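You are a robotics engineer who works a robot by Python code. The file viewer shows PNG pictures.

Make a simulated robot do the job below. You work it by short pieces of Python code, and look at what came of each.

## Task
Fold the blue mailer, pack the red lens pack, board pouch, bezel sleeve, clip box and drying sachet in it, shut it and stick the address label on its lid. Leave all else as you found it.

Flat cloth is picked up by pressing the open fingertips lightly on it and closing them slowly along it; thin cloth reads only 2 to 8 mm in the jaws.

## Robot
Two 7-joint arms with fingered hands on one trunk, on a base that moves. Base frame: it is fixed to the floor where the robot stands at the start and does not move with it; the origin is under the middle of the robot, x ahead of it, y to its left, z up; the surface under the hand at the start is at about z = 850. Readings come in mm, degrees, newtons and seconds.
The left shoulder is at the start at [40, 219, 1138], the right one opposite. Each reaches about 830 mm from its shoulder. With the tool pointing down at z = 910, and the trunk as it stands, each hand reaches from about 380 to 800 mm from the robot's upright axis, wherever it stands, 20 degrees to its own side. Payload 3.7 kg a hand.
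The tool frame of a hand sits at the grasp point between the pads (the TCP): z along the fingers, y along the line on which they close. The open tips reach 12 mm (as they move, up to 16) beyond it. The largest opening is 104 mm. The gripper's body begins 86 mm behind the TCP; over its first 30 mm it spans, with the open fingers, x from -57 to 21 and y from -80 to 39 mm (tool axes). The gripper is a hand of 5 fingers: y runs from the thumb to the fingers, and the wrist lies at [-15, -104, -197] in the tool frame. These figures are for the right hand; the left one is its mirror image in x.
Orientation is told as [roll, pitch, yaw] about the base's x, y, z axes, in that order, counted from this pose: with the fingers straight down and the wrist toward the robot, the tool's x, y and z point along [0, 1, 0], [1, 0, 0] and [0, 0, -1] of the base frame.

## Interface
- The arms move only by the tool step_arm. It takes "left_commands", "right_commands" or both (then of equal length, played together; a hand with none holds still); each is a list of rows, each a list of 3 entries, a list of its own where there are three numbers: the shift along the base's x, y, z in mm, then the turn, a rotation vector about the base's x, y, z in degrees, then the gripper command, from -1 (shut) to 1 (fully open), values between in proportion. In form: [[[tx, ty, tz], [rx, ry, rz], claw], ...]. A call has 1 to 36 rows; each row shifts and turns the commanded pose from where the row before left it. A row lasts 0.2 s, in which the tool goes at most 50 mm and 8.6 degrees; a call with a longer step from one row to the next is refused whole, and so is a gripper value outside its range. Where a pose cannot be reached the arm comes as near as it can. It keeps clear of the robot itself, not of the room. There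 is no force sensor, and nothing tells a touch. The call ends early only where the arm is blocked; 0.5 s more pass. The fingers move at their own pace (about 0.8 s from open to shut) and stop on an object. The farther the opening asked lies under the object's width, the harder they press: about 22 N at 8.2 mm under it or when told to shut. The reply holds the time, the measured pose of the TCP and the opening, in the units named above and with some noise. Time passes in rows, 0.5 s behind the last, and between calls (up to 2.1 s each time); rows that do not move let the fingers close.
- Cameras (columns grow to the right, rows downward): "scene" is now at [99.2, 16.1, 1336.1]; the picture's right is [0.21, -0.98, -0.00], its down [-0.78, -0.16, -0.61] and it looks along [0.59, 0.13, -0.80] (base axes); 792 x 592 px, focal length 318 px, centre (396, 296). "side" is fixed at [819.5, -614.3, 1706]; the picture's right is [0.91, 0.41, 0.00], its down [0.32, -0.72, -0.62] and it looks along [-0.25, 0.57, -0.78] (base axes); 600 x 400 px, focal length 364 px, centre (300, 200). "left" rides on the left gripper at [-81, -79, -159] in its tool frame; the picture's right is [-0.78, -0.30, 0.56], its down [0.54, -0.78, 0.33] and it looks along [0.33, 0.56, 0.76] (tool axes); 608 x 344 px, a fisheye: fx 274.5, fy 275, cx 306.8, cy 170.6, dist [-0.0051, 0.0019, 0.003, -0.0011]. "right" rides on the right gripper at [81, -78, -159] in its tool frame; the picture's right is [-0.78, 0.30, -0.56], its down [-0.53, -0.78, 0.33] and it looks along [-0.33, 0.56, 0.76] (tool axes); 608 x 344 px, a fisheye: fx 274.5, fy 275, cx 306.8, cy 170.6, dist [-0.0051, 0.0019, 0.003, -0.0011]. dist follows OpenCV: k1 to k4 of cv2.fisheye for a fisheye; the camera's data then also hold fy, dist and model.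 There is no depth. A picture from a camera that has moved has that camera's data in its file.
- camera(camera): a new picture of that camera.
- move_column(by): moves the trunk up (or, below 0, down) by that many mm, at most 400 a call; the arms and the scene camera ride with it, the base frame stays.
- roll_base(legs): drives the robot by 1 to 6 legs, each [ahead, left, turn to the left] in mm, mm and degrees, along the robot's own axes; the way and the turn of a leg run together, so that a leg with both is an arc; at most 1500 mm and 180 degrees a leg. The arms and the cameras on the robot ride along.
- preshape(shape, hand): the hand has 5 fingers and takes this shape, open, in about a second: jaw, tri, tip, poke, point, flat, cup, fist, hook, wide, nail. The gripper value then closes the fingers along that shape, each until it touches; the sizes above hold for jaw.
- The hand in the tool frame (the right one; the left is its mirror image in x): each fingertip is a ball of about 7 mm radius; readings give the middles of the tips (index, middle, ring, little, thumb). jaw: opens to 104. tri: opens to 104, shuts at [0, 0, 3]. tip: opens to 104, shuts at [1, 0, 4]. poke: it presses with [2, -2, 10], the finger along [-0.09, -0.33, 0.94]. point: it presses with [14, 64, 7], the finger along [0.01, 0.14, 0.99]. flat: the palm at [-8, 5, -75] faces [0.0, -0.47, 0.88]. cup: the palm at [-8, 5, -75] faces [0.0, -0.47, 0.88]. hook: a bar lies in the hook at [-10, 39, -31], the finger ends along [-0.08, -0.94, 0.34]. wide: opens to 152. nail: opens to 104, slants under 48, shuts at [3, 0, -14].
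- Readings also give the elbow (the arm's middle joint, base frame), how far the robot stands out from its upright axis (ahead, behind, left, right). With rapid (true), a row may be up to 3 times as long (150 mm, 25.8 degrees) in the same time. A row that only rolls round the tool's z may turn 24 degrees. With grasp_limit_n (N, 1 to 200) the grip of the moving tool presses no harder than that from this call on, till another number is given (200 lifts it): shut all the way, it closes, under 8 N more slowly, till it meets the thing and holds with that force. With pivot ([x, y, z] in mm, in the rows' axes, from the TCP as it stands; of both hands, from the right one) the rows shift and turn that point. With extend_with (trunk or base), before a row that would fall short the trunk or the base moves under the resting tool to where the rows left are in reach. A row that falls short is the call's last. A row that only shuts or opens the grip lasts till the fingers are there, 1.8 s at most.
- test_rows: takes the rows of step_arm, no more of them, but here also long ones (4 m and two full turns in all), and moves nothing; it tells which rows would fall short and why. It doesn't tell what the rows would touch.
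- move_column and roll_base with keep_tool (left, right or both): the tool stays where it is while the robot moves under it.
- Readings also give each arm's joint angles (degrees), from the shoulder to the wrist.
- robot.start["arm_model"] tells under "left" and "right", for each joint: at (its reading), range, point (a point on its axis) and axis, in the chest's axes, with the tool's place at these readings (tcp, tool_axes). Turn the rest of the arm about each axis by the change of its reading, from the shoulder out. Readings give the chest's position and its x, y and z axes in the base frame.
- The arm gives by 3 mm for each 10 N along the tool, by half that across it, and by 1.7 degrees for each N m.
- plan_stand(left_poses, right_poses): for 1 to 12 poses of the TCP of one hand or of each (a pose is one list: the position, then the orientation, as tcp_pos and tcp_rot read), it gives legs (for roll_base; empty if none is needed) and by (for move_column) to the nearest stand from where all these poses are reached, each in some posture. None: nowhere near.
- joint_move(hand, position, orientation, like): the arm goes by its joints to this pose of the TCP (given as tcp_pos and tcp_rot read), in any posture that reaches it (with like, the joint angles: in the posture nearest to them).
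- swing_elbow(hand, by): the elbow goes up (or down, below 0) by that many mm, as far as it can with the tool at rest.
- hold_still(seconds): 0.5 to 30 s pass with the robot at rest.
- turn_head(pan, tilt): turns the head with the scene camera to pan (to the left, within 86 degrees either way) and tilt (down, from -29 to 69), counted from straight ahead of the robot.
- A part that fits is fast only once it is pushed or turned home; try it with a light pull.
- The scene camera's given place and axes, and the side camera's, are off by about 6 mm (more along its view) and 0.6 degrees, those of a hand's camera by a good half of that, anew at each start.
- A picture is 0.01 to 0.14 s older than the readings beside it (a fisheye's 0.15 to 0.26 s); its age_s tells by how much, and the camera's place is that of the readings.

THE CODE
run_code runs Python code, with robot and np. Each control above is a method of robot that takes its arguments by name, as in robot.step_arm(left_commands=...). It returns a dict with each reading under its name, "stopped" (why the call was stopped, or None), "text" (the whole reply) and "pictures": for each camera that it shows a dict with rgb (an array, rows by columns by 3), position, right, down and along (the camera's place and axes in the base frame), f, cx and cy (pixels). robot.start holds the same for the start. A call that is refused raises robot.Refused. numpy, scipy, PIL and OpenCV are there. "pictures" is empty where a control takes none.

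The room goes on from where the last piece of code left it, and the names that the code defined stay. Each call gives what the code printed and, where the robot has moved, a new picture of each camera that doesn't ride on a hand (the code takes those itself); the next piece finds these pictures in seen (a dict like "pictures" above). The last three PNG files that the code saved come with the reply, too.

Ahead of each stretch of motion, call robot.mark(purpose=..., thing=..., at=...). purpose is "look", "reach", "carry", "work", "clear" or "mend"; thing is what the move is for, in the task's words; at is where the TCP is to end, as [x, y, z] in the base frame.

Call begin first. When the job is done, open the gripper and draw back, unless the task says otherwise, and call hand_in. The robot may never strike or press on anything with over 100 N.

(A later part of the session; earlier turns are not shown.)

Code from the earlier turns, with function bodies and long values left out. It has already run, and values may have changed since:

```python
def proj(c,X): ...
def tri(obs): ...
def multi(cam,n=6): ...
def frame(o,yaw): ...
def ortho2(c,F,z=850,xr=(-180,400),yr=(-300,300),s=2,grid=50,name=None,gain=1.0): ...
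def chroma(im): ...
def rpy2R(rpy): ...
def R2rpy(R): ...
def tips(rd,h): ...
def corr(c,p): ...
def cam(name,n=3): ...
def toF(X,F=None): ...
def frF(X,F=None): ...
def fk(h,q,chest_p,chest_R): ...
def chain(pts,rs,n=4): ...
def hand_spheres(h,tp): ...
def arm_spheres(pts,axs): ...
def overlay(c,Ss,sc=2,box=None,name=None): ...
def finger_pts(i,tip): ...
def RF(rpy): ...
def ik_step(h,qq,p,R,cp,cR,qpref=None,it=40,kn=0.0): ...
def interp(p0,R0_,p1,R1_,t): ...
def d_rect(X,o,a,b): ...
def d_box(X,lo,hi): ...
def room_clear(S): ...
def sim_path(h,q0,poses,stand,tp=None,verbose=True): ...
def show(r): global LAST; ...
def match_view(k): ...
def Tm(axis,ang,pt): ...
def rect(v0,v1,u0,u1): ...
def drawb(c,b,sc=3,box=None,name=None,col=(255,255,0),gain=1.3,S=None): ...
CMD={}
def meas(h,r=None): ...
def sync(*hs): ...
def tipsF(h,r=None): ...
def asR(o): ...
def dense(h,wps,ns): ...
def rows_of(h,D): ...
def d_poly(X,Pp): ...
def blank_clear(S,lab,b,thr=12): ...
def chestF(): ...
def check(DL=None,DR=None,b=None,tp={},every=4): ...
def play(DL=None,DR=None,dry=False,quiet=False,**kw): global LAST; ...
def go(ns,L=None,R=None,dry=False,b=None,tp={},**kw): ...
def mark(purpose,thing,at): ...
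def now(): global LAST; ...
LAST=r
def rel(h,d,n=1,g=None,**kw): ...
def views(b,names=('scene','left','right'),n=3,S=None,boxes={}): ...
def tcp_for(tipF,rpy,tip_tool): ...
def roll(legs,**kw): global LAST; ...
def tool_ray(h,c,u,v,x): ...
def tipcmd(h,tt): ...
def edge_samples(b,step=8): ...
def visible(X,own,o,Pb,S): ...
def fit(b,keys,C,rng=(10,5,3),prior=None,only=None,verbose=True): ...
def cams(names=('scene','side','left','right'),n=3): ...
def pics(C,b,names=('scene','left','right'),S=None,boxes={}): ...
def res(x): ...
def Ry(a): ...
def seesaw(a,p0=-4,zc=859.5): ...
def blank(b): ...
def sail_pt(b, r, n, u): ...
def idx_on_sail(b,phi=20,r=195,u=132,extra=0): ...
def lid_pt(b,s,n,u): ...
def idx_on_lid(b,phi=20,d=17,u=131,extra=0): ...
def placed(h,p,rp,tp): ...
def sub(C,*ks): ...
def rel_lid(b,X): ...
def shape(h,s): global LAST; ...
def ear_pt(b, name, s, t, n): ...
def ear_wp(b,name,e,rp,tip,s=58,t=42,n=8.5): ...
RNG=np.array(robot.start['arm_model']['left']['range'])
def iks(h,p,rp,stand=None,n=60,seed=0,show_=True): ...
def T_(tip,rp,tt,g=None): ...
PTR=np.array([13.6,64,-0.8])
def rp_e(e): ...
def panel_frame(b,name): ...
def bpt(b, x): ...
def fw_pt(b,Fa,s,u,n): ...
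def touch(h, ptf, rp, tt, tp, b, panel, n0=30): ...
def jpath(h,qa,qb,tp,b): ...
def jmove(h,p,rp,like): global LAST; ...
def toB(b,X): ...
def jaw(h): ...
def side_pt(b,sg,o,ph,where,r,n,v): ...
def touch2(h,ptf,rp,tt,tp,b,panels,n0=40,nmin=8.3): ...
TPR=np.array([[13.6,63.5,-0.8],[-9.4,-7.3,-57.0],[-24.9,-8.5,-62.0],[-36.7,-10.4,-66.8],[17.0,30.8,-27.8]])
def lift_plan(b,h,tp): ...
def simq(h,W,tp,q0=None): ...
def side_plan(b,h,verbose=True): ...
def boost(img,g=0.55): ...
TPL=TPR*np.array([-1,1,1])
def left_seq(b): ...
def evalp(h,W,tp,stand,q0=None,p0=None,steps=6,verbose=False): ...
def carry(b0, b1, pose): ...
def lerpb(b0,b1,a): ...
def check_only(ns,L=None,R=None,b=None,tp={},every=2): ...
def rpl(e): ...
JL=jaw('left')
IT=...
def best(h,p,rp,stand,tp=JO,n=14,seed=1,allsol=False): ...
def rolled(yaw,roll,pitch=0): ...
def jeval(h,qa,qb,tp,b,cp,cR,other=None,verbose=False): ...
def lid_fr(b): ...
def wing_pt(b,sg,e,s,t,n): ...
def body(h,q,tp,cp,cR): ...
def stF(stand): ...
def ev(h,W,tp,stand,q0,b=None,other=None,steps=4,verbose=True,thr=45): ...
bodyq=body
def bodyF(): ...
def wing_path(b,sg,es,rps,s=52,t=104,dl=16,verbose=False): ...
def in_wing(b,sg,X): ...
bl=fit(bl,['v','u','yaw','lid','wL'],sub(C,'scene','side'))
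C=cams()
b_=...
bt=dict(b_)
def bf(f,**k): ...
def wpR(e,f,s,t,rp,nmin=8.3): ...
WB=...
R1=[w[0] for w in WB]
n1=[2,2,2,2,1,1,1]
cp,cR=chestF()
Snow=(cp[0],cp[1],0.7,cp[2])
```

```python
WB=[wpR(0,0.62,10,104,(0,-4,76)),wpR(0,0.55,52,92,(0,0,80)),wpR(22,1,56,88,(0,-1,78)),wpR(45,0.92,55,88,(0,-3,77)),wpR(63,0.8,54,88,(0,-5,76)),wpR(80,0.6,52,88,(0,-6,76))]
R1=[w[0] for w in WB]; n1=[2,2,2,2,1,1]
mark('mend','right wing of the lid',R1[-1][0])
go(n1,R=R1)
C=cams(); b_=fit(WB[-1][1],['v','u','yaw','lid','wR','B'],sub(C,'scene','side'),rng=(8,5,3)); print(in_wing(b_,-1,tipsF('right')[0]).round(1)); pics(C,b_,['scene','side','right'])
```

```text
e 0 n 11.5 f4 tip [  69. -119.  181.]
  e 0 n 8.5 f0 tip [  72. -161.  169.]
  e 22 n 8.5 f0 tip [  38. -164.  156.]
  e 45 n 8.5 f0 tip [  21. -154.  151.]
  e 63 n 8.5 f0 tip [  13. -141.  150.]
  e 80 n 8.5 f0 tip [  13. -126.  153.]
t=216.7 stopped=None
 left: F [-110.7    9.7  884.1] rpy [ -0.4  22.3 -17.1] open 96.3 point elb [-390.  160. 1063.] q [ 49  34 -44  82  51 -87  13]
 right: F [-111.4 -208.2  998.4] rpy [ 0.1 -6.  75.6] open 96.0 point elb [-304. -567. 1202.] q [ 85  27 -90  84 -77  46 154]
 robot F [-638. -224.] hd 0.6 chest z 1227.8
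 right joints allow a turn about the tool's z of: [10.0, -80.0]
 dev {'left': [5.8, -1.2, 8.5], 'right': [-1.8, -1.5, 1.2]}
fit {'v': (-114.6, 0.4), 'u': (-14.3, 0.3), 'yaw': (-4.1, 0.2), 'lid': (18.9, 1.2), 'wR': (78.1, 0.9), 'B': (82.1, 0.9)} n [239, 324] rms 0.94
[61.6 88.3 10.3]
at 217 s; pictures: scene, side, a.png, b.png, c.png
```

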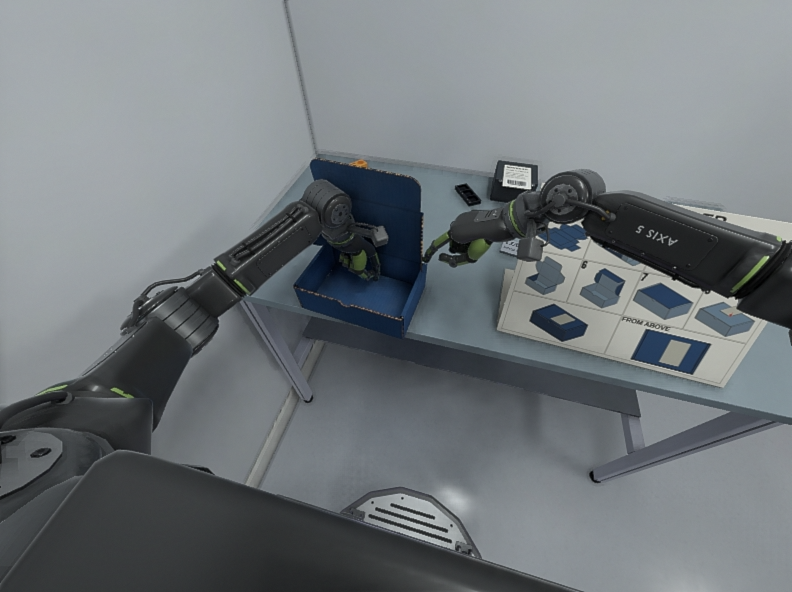

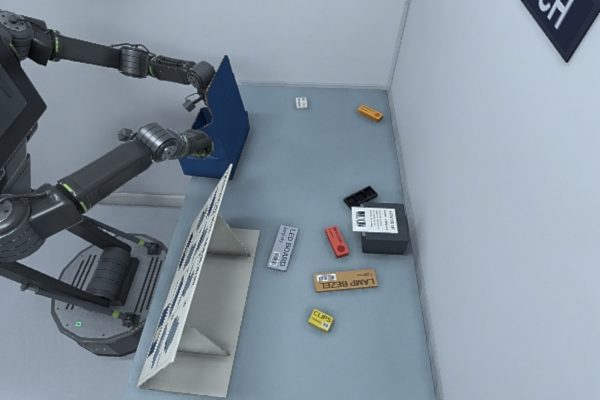

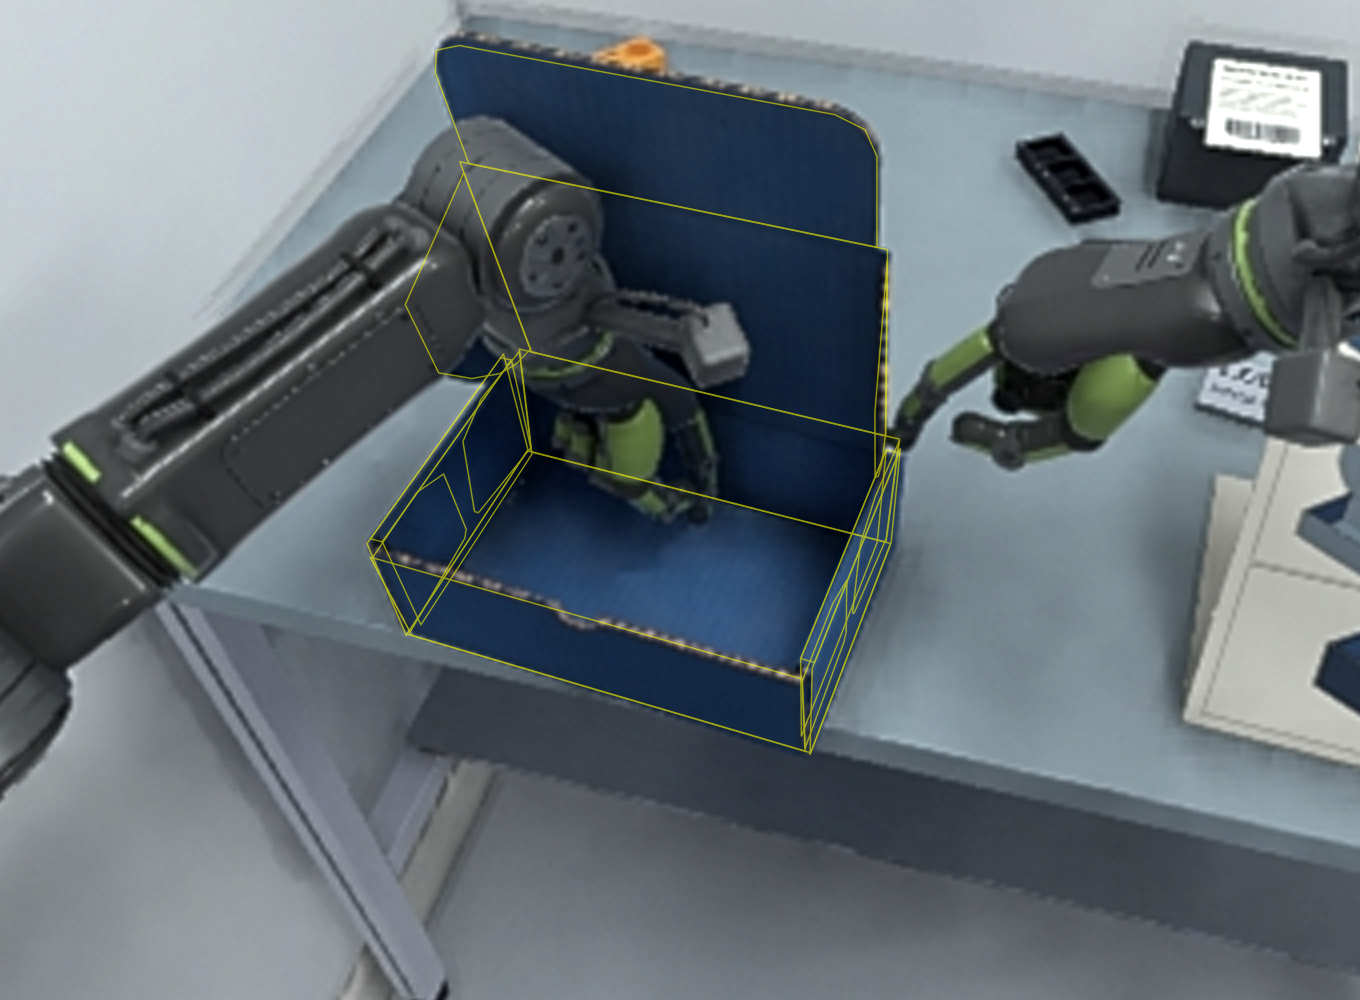

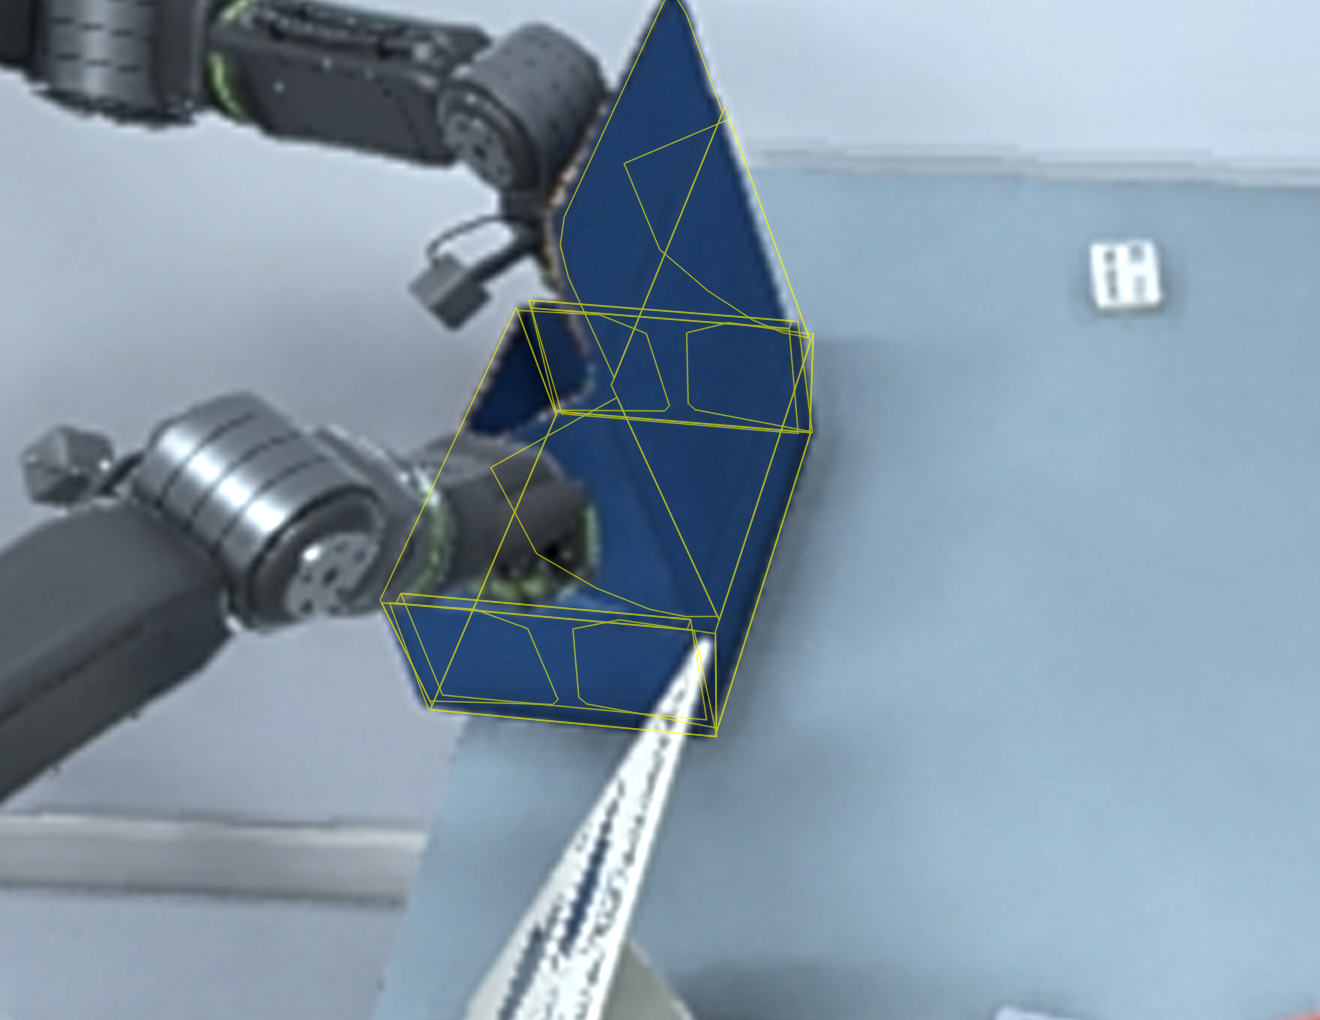

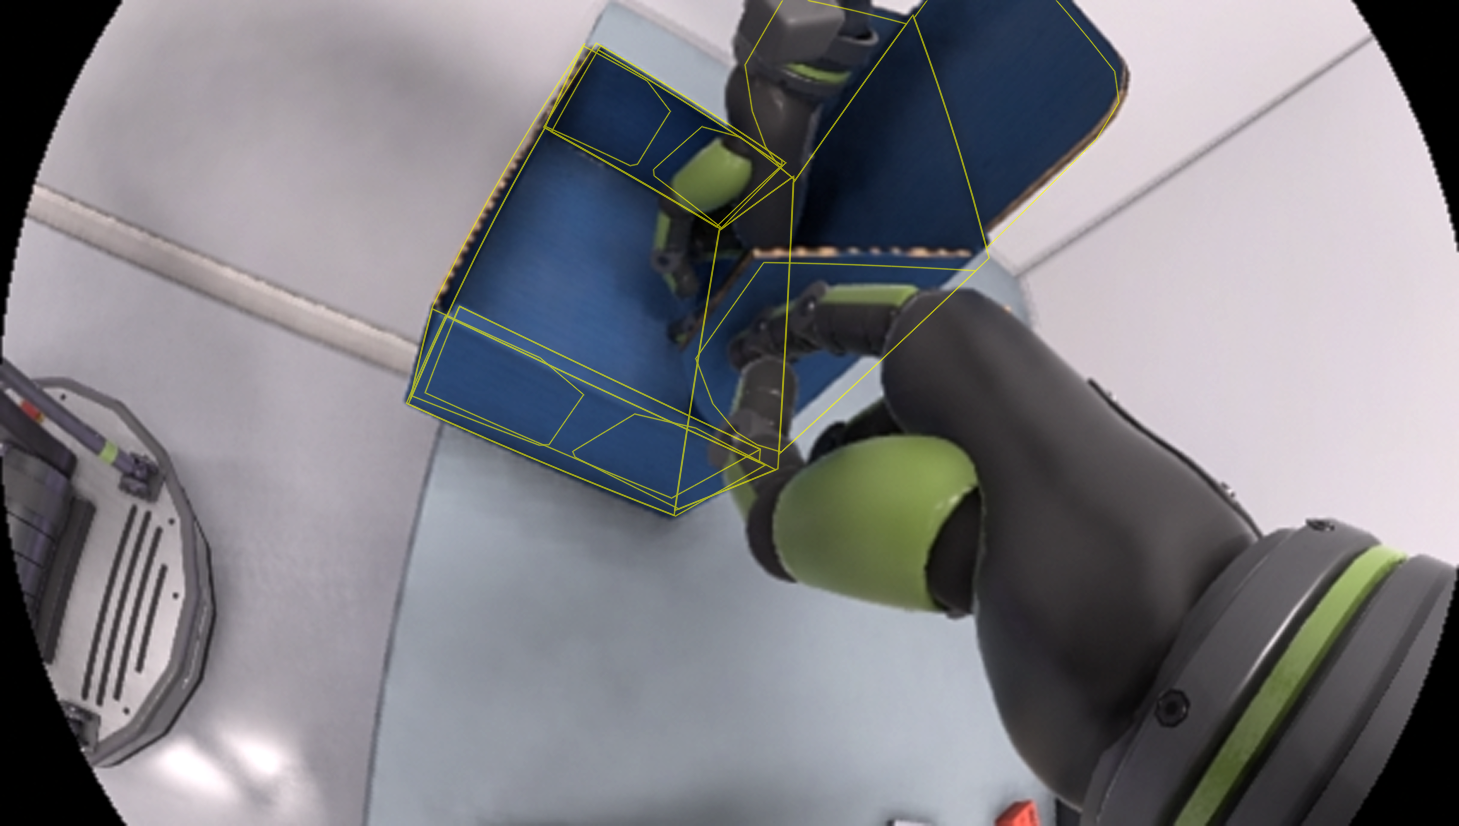

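```python
b_=fit({**b_,'B':88.3,'lid':13},['v','u','yaw','lid','wR'],sub(C,'scene','side'),rng=(8,5,3)); print(in_wing(b_,-1,tipsF('right')[0]).round(1))
bt.update(v=b_['v'],u=b_['u'],yaw=b_['yaw'])
WB=[wpR(97,0.32,50,89,(0,-7,76)),wpR(113,0.1,50,90,(0,-7,76)),wpR(126,0,50,90,(0,-7,76))]
R1=[w[0] for w in WB]
mark('work','right wing of the lid',R1[-1][0])
go([1,1,2],R=R1)
C=cams(); b_=fit(WB[-1][1],['v','u','yaw','lid','wR'],sub(C,'scene','side'),rng=(8,5,3)); print(in_wing(b_,-1,tipsF('right')[0]).round(1)); pics(C,b_,['scene','left','right'])
```

```text
fit {'v': (-115.5, 0.3), 'u': (-14.3, 0.3), 'yaw': (-5.1, 0.2), 'lid': (10.6, 0.1), 'wR': (76.2, 0.9)} n [241, 251] rms 0.65
[54.  83.7  9.9]
  e 97 n 8.5 f0 tip [  26. -111.  162.]
  e 113 n 8.5 f0 tip [ 39. -97. 168.]
  e 126 n 8.5 f0 tip [ 48. -86. 169.]
t=218.2 stopped=None
 left: F [-111.     9.5  884.1] rpy [ -0.4  22.7 -17.3] open 96.3 point elb [-389.  160. 1063.] q [ 49  34 -45  82  51 -87  13]
 right: F [ -79.  -171.3 1013.9] rpy [ 0.2 -7.1 75.8] open 96.0 point elb [-286. -520. 1201.] q [ 85  18 -88  71 -74  49 150]
 robot F [-638. -224.] hd 0.7 chest z 1227.8
 right joints allow a turn about the tool's z of: [10.0, -50.0]
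 dev {'left': [5.4, -1.4, 8.5], 'right': [-1.6, -1.7, 1.8]}
fit {'v': (-115.9, 0.4), 'u': (-14.9, 0.2), 'yaw': (-5.2, 0.2), 'lid': (2.2, 0.2), 'wR': (-59.5, 3.3)} n [242, 246] rms 0.65
[-52.6  88.9  -7.8]
at 218 s; pictures: scene, side, a.png, b.png, c.png
```

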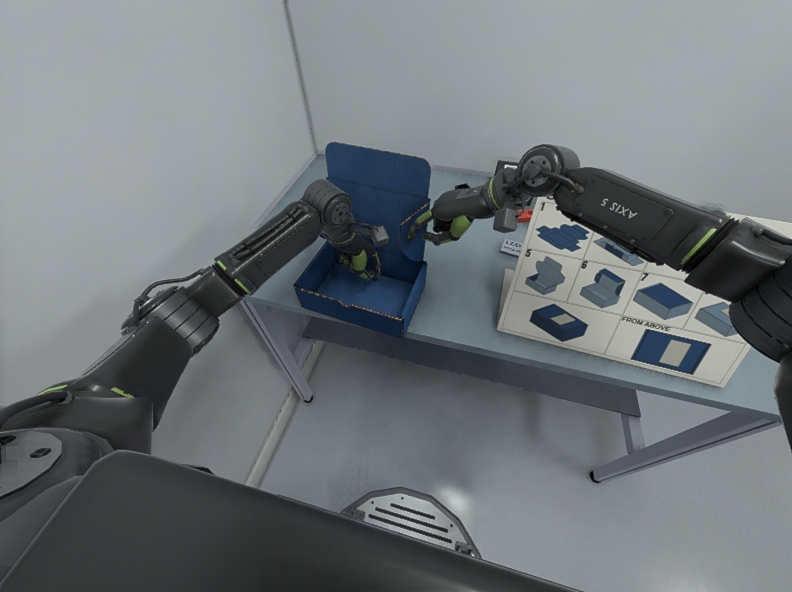

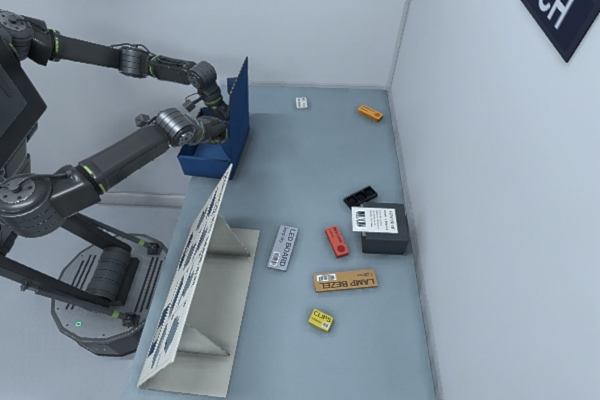

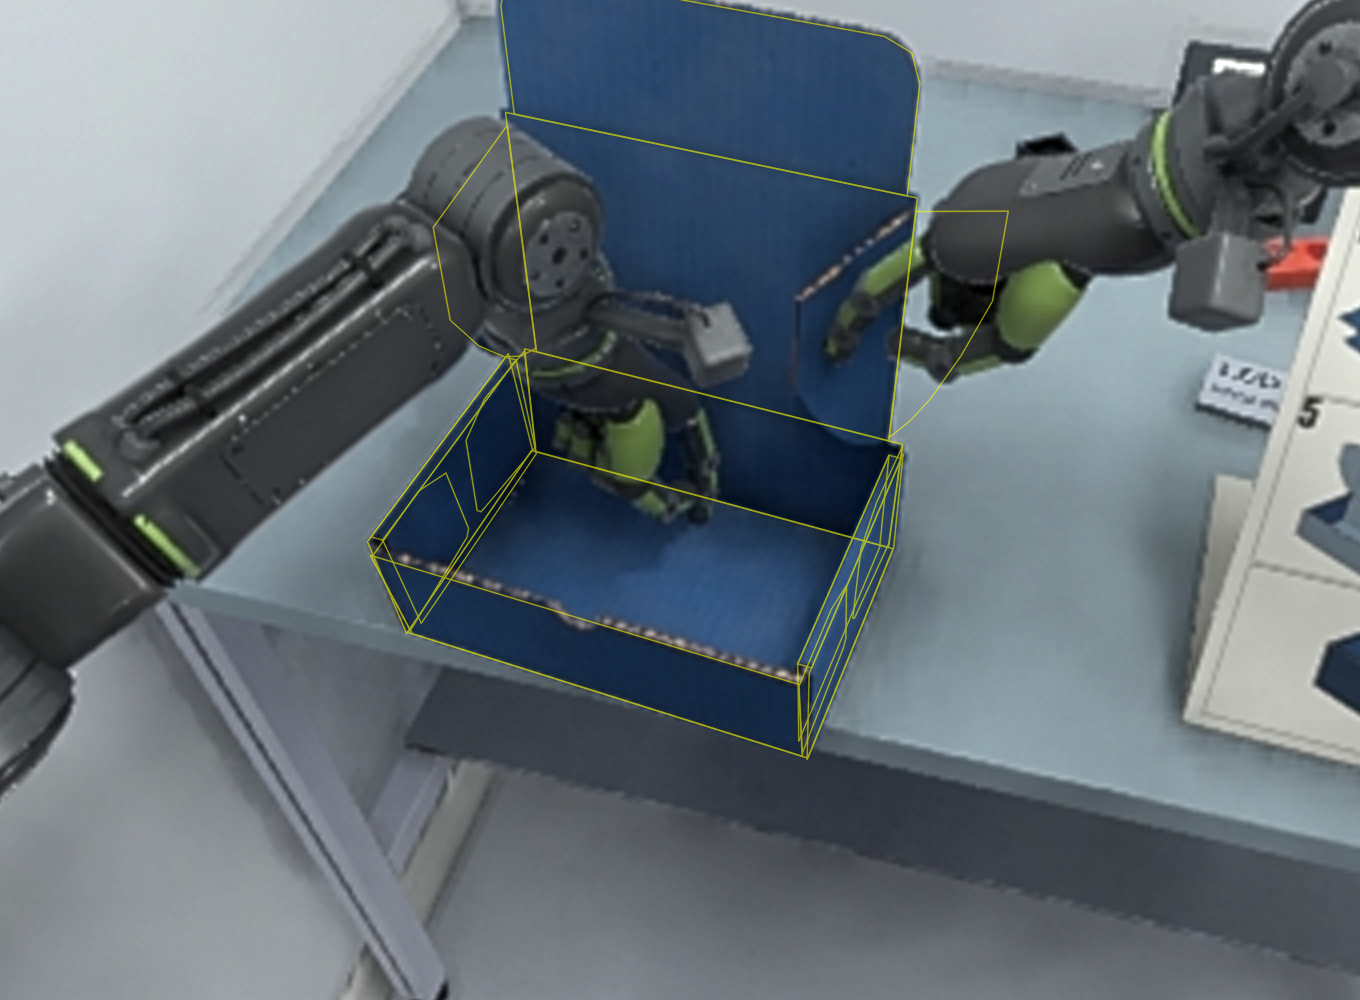

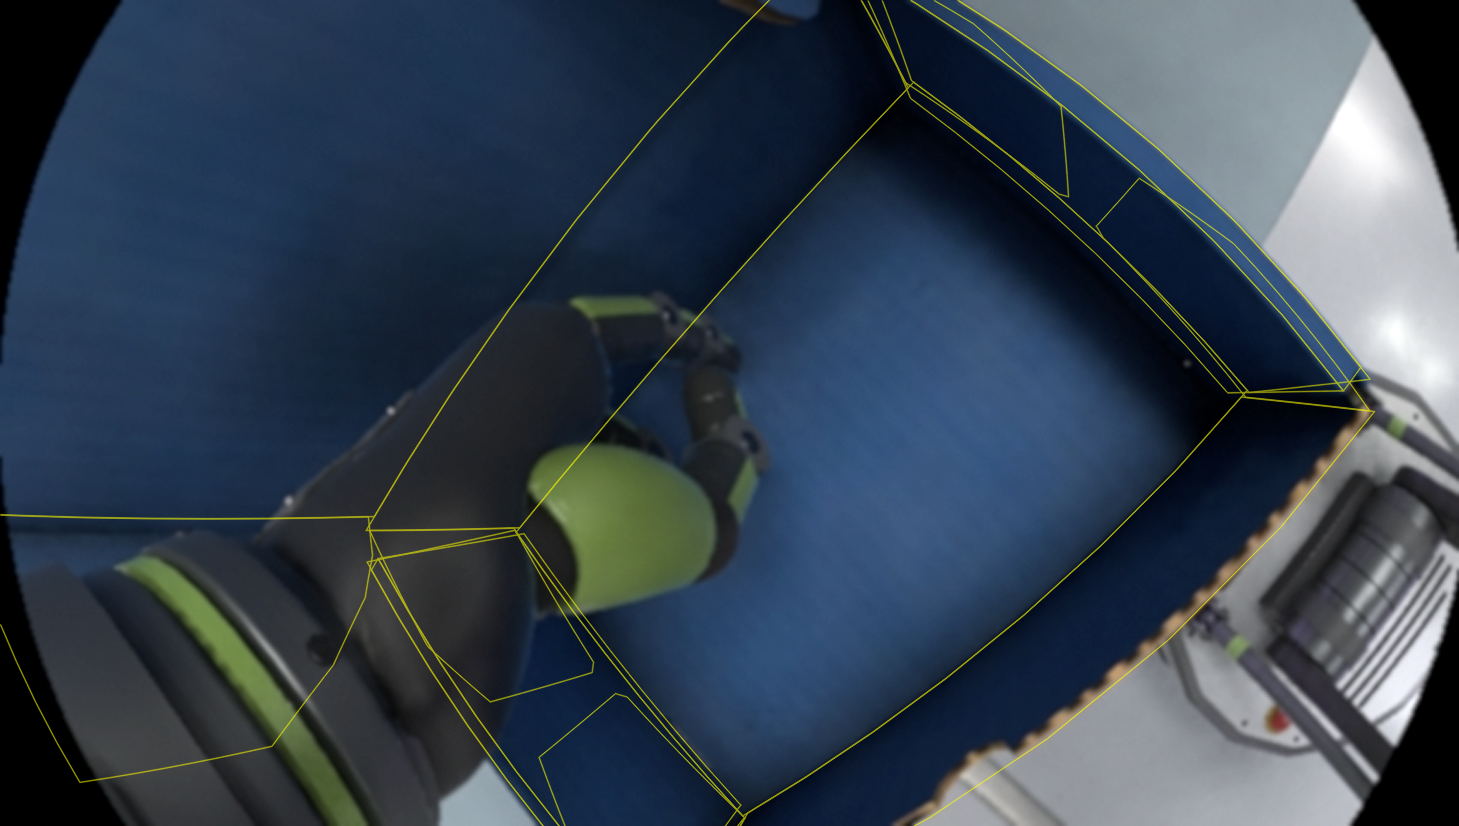

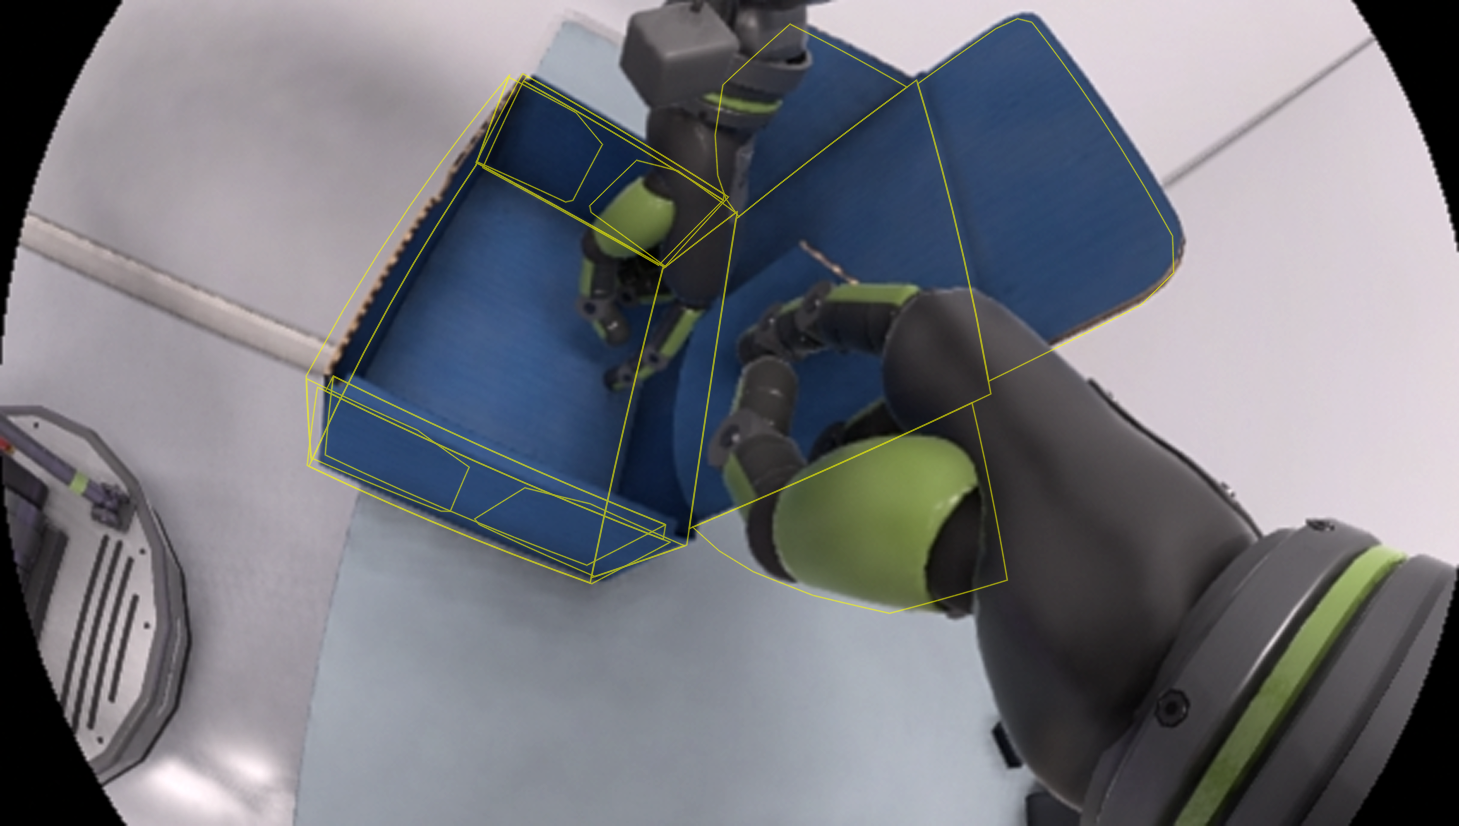

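```python
b_['wR']=122
c=C['scene']; cen=proj(c,frF([bl['v']+30,bl['u'],900])); x0,y0=max(0,int(cen[0]-170)),max(0,int(cen[1]-125))
for e in (112,116,120,124,128,132):
    P=frF(wing_pt(b_,-1,e,69,117.5,0)); print(e,((proj(c,P)-[x0,y0])*4).round(),(proj(C['right'],P)*2.4).round(),in_wing({**b_,'wR':e},-1,tipsF('right')[0]).round(1))
print('root',((proj(c,frF(wing_pt(b_,-1,0,0,140.5,0)))-[x0,y0])*4).round())
drawb(c,b_,10,(385,185,445,275),'a.png')
```

```text
112 [818. 311.] [781. 266.] [53.2 88.9 -0. ]
116 [811. 307.] [786. 260.] [53.1 88.9  3.7]
120 [804. 302.] [792. 255.] [52.7 88.9  7.4]
124 [797. 298.] [798. 252.] [52.  88.9 11. ]
128 [791. 293.] [804. 249.] [51.1 88.9 14.6]
132 [786. 288.] [811. 247.] [50.  88.9 18.1]
root [916. 212.]
at 218 s; pictures: a.png
```

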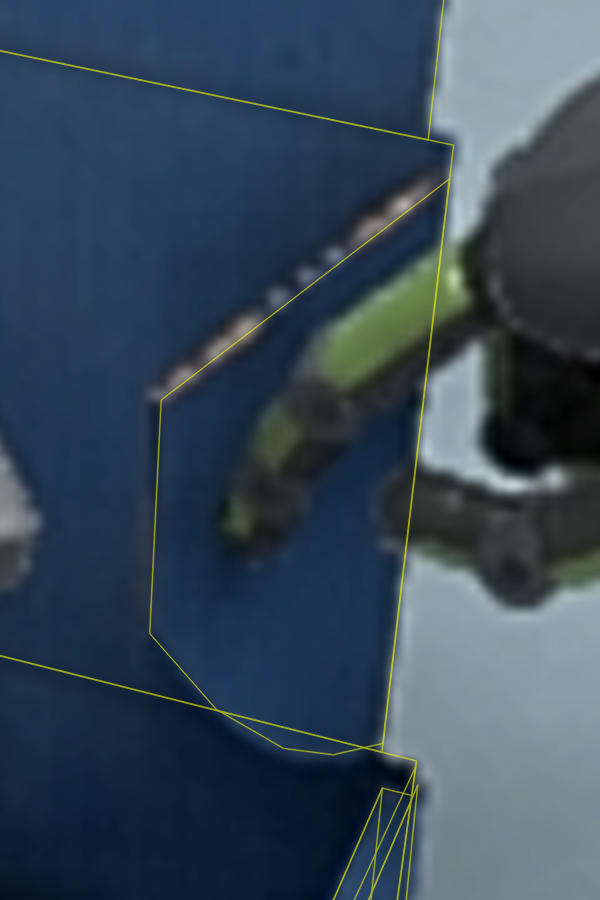

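```python
b_['wR']=123.5; bq=dict(b_)
off=in_wing(bq,-1,CMD['right'][0]+CMD['right'][1]@PTR); print(off)
Wp=T_(wing_pt({**bq,'lid':2},-1,123.5+9,off[0],off[1],off[2]),(0,-7,76),PTR)
Wb=T_(wing_pt({**bq,'lid':4},-1,104,52,92,10),(0,-9,76),PTR)
Wc=T_(wing_pt({**bq,'lid':4},-1,86,52,108,26),(0,-12,76),PTR)
S,lab=placed('right',Wp[0],Wp[1],TPR); print(blank_clear(S,lab,{**bq,'wR':132.5},15))
go([1,1,2,2],R=[Wp,Wp,Wb,Wc])
C=cams(); b_=fit({**bq,'wR':87,'lid':4},['v','u','yaw','lid','wR'],sub(C,'scene','side')); print(in_wing(b_,-1,tipsF('right')[0]).round(1)); pics(C,b_,['scene','side','right'])
```

```text
[52.64758135 88.57807258  6.98844126]
{'lid': (6, 'f2'), 'wR': (-1, 'f0')}
t=220.5 stopped=None
 left: F [-111.7    8.5  883.3] rpy [ -0.4  22.6 -17.2] open 0.0 point elb [-387.  159. 1062.] q [ 49  34 -45  82  51 -87  13]
 right: F [ -85.8 -219.9 1024. ] rpy [ -0.1 -11.7  76.2] open 0.0 point elb [-309. -575. 1197.] q [ 83  29 -85  80 -71  48 145]
 robot F [-638. -224.] hd 0.7 chest z 1229.1
 right joints allow a turn about the tool's z of: [10.0, -70.0]
 dev {'left': [4.8, -2.5, 7.7], 'right': [-0.0, 0.9, -0.9]}
fit {'v': (-114.6, 0.3), 'u': (-15.1, 0.2), 'yaw': (-4.4, 0.2), 'lid': (4.4, 0.2), 'wR': (90.0, 1.2)} n [254, 278] rms 0.56
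[ 53.4 102.4  33. ]
at 221 s; pictures: scene, side, a.png, b.png, c.png
```

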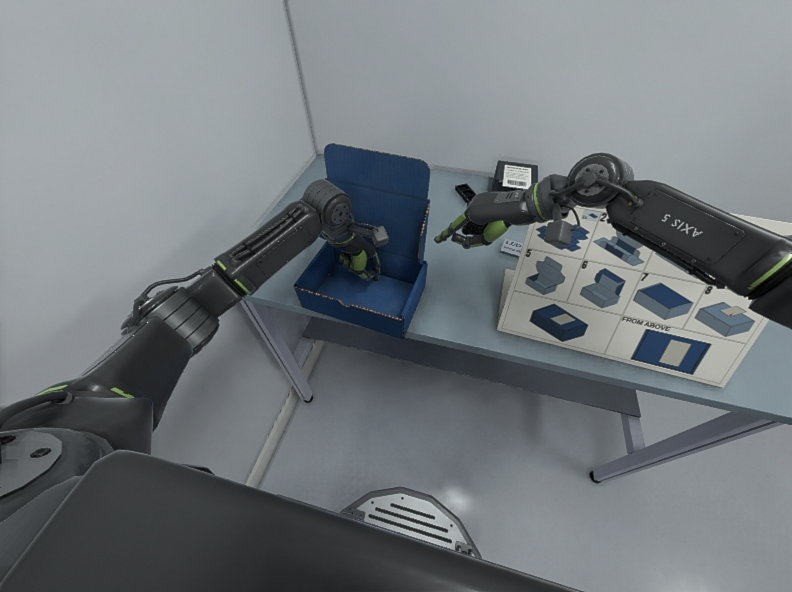

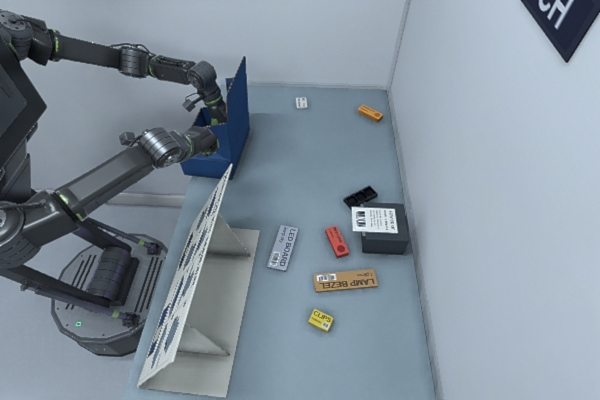

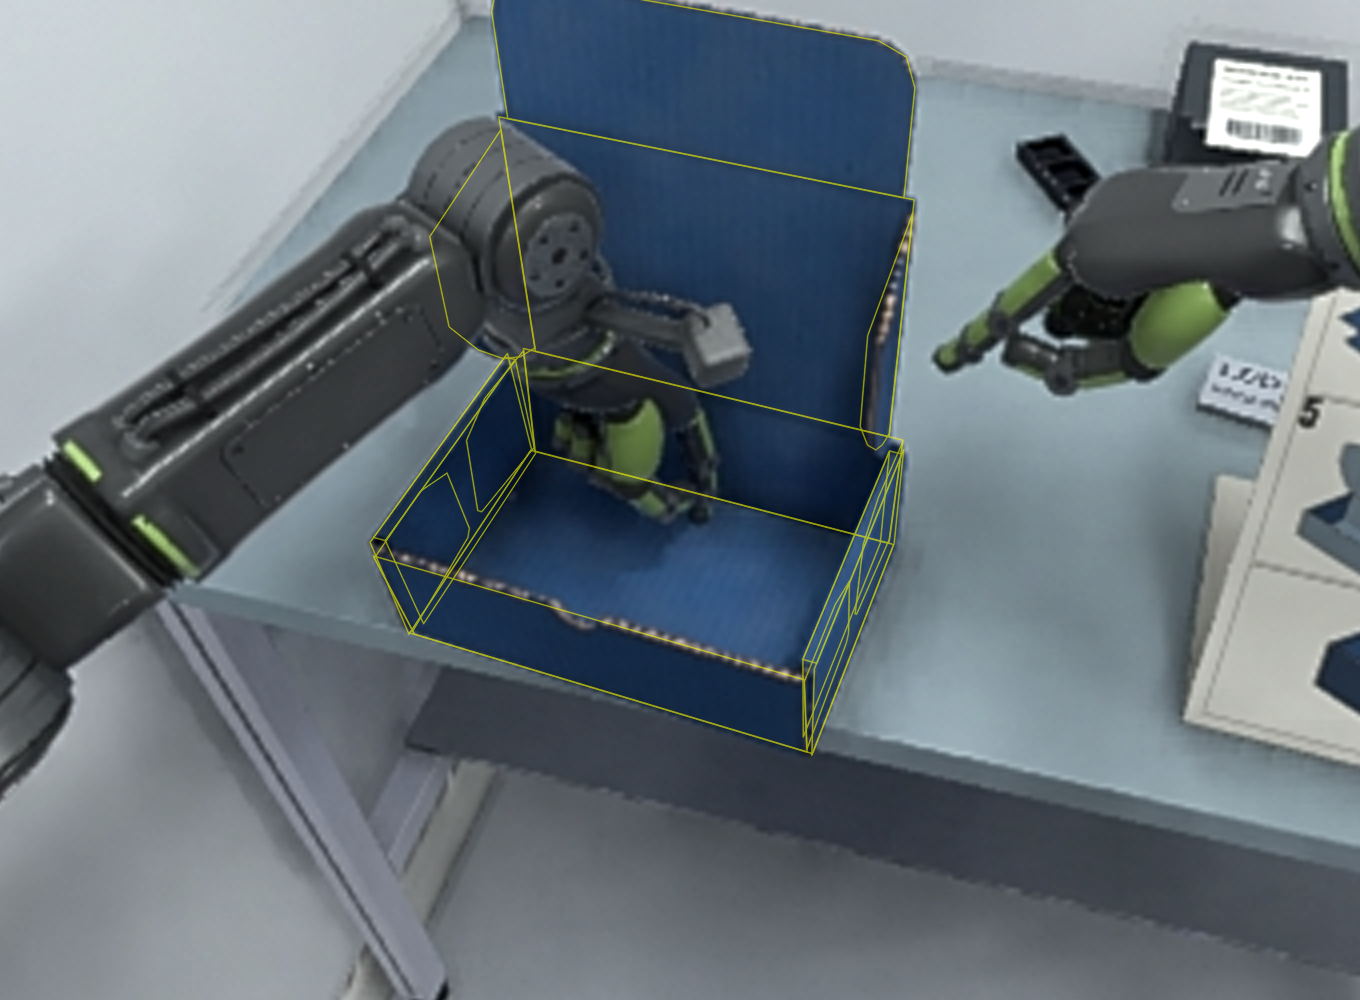

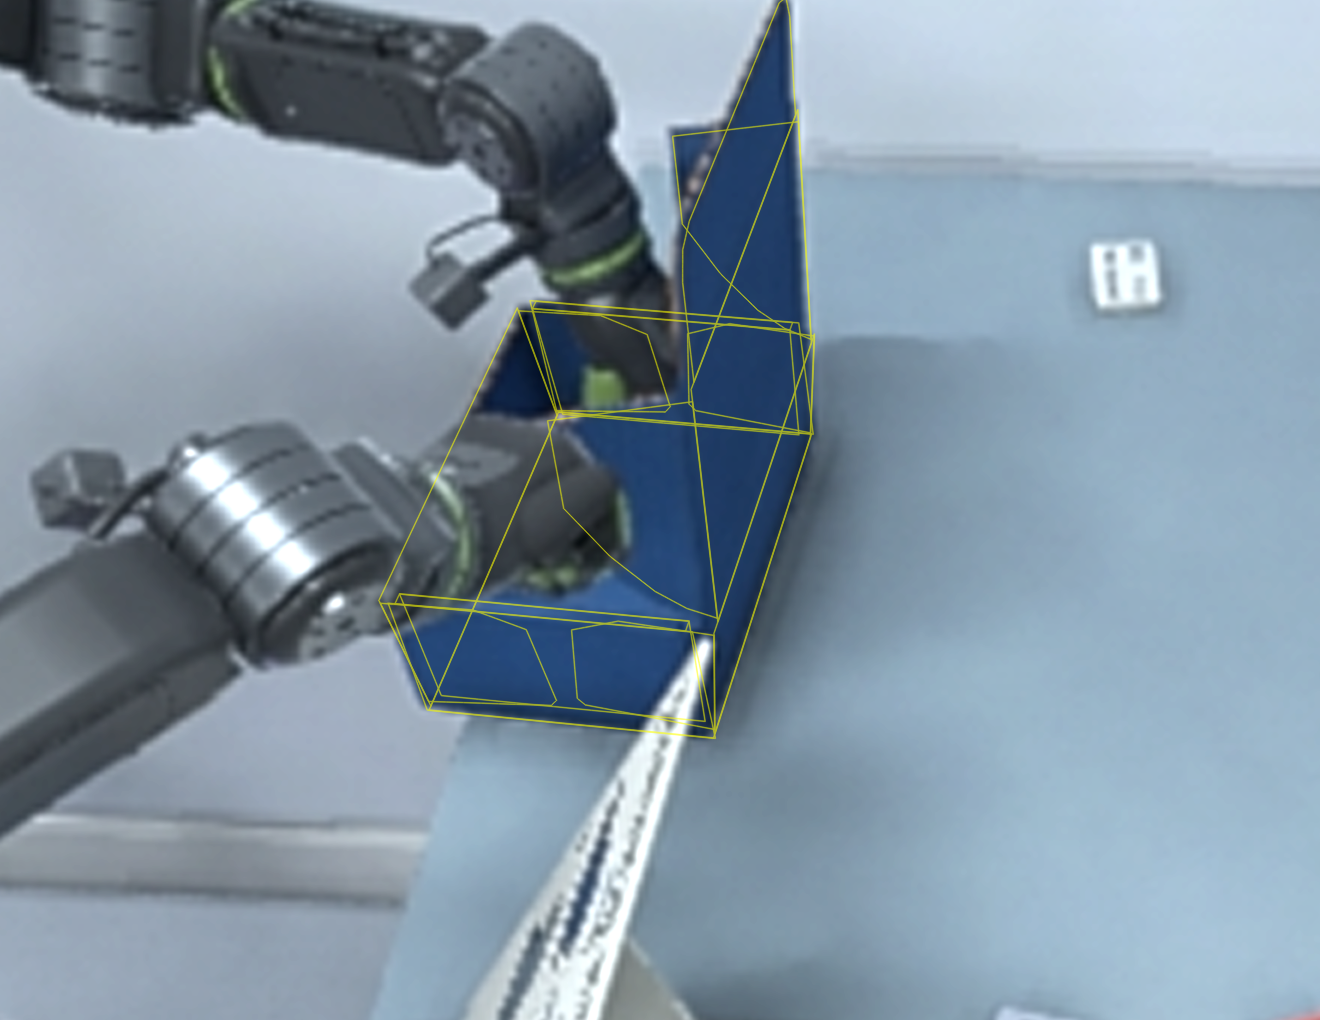

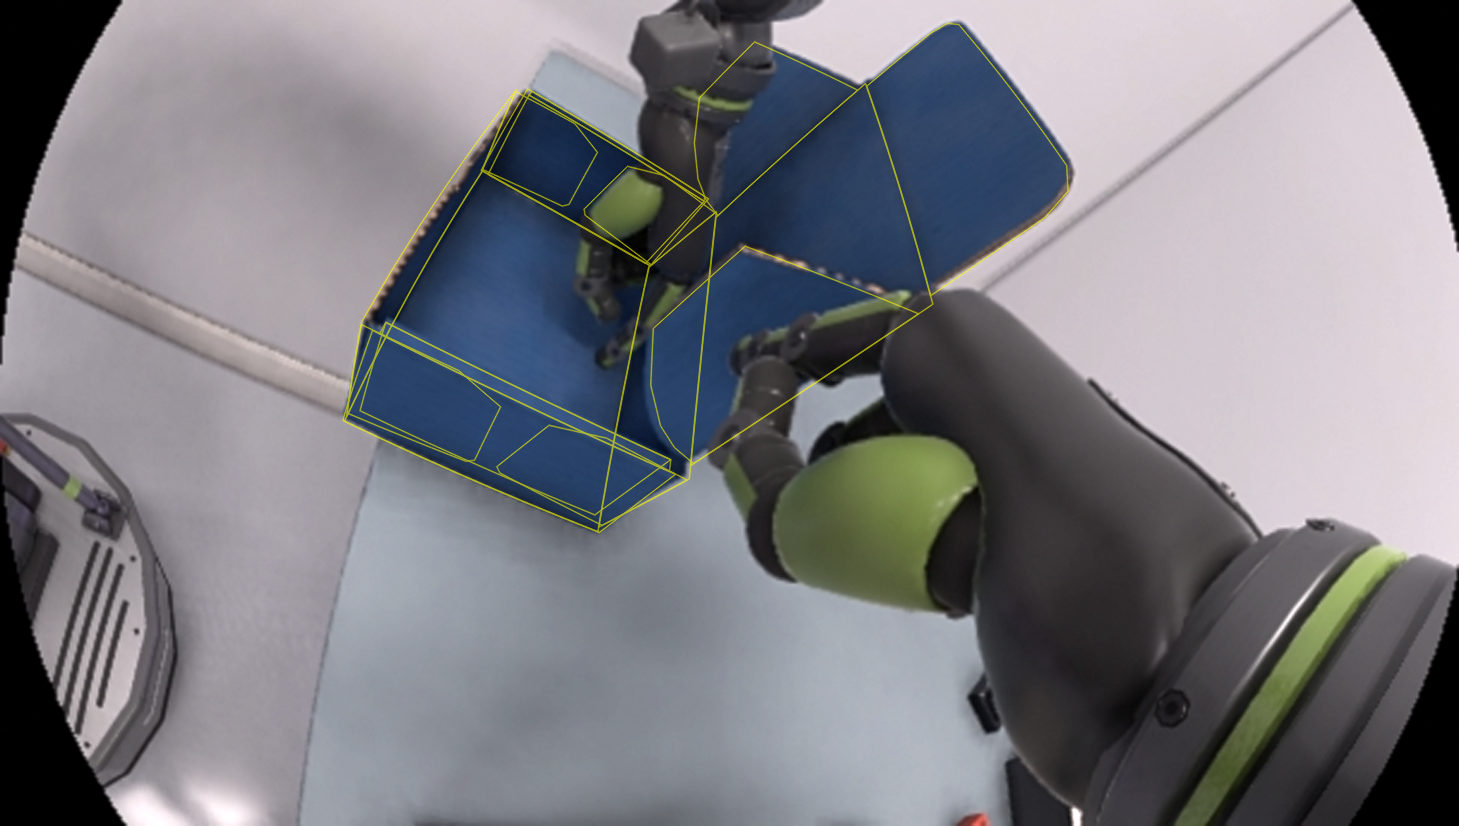

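```python
bl=dict(b_); bl['wR']=86
print(IT)
ZC=1228
def jl(w):  # left jaw tips for a gap w between the pads
    return JL((w+14-15)/52-1)
bx={**bl,'v':115.,'u':10.,'yaw':0.}
P=(-340,-380,-22,ZC)
def bestb(h,p,rp,stand,tp,b,n=16,seed=1,top=3):
    cp,cR=stF(stand); rs=np.random.RandomState(seed); out=[]
    for i in range(n):
        q0=np.array([rs.uniform(0,120),rs.uniform(0,60),rs.uniform(-120,10),rs.uniform(40,110),rs.uniform(-120,120),rs.uniform(-100,100),rs.uniform(-120,120)])
        q,ep,er=ik_step(h,q0,np.array(p,float),asR(rp),cp,cR,it=60)
        if ep<1 and er<0.5:
            S,lab,pts=bodyq(h,q,tp,cp,cR); mg=np.minimum(q-RNG[:,0],RNG[:,1]-q).min(); c=room_clear(S); c.pop('table')
            bc=blank_clear(S,lab,b,150); bc.pop('base',None)
            out.append((q.round().astype(int).tolist(),pts[3].round().astype(int).tolist(),'mg',round(mg),'room',min(c,key=c.get),round(min(c.values())),'box',min([v[0] for v in bc.values()]+[150])))
    out.sort(key=lambda o:-min(o[6],4*o[3]+15))
    for o in out[:top]: print('   ',o)
    return out
picks={'bezel':((294,-467,862),(0,0,-81.5)),'pouch':((136,-338,862),(-12,0,-10)),'lens':((272,-354,864),(0,0,20)),'clips':((233,-571,864),(0,0,-24.5)),'place':((123,10,864),(0,0,0))}
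for k,(p,rp) in picks.items():
    print(k); bestb('left',p,rp,P,jl(62),bx,top=4)
```

```text
{'lens': {'v': 272, 'u': -354, 'yaw': 20, 'L': 92, 'W': 37, 'H': 20}, 'pouch': {'v': 129, 'u': -377, 'yaw': -10, 'L': 137, 'W': 51, 'H': 9}, 'bezel': {'v': 294, 'u': -467, 'yaw': 98.5, 'L': 158, 'W': 50, 'H': 8}, 'clips': {'v': 233, 'u': -571, 'yaw': 65.5, 'L': 50, 'W': 37, 'H': 20}, 'sachet': {'v': 148, 'u': 249, 'yaw': 6, 'L': 65, 'W': 40, 'H': 9}}
bezel
    ([60, 24, -57, 50, 84, -59, -49], [63, -183, 1089], 'mg', 47, 'room', 'disp', 49, 'box', 62)
    ([74, 27, -95, 50, 117, -45, -52], [85, -176, 1150], 'mg', 47, 'room', 'disp', 49, 'box', 70)
    ([57, 22, -48, 50, 77, -63, -50], [56, -190, 1076], 'mg', 45, 'room', 'disp', 49, 'box', 63)
    ([82, 26, -115, 50, -41, 39, 121], [91, -188, 1182], 'mg', 32, 'room', 'disp', 49, 'box', 94)
pouch
    ([45, 62, -76, 123, 22, -62, 90], [-9, 16, 1117], 'mg', 21, 'room', 'board', 27, 'box', 83)
    ([77, 61, -114, 123, 20, -56, 107], [29, -3, 1183], 'mg', 21, 'room', 'board', 27, 'box', 81)
    ([41, 62, -70, 123, -158, 63, -93], [-16, 17, 1106], 'mg', 6, 'room', 'board', 27, 'box', 84)
    ([48, 63, -79, 123, 22, -61, 91], [-6, 16, 1122], 'mg', 21, 'room', 'board', 27, 'box', 82)
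lens
    ([52, 36, -65, 89, 23, -89, 88], [42, -111, 1071], 'mg', 26, 'room', 'disp', 17, 'box', 45)
    ([30, 15, -22, 89, -8, -93, 57], [-37, -187, 971], 'mg', 22, 'room', 'disp', 17, 'box', 47)
    ([64, 39, -82, 89, 33, -84, 97], [63, -108, 1116], 'mg', 31, 'room', 'disp', 17, 'box', 46)
    ([65, 39, -84, 89, 33, -83, 98], [64, -108, 1121], 'mg', 32, 'room', 'disp', 17, 'box', 46)
clips
    ([81, 14, -109, 72, 49, -52, 78], [85, -250, 1176], 'mg', 37, 'room', 'board', 40, 'box', 132)
    ([71, 16, -91, 72, 40, -60, 68], [75, -237, 1127], 'mg', 39, 'room', 'board', 27, 'box', 107)
    ([69, 16, -89, 72, -142, 61, -113], [72, -235, 1119], 'mg', 22, 'room', 'board', 26, 'box', 105)
    ([68, 16, -86, 72, 37, -62, 65], [70, -235, 1113], 'mg', 39, 'room', 'board', 25, 'box', 105)
place
    ([22, 108, -76, 114, 3, -20, 109], [-130, 104, 1302], 'mg', 30, 'room', 'Lwall', 208, 'box', 17)
    ([-9, 112, -56, 114, -21, -22, 142], [-86, 77, 1330], 'mg', 30, 'room', 'board', 223, 'box', 17)
    ([-22, 25, 49, 114, 40, -76, -7], [-254, -21, 962], 'mg', 30, 'room', 'board', 223, 'box', 17)
    ([75, 109, -115, 114, 33, -26, 66], [-190, 125, 1242], 'mg', 30, 'room', 'Lwall', 192, 'box', 17)
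at 221 s; pictures: none, as the robot has not moved
```

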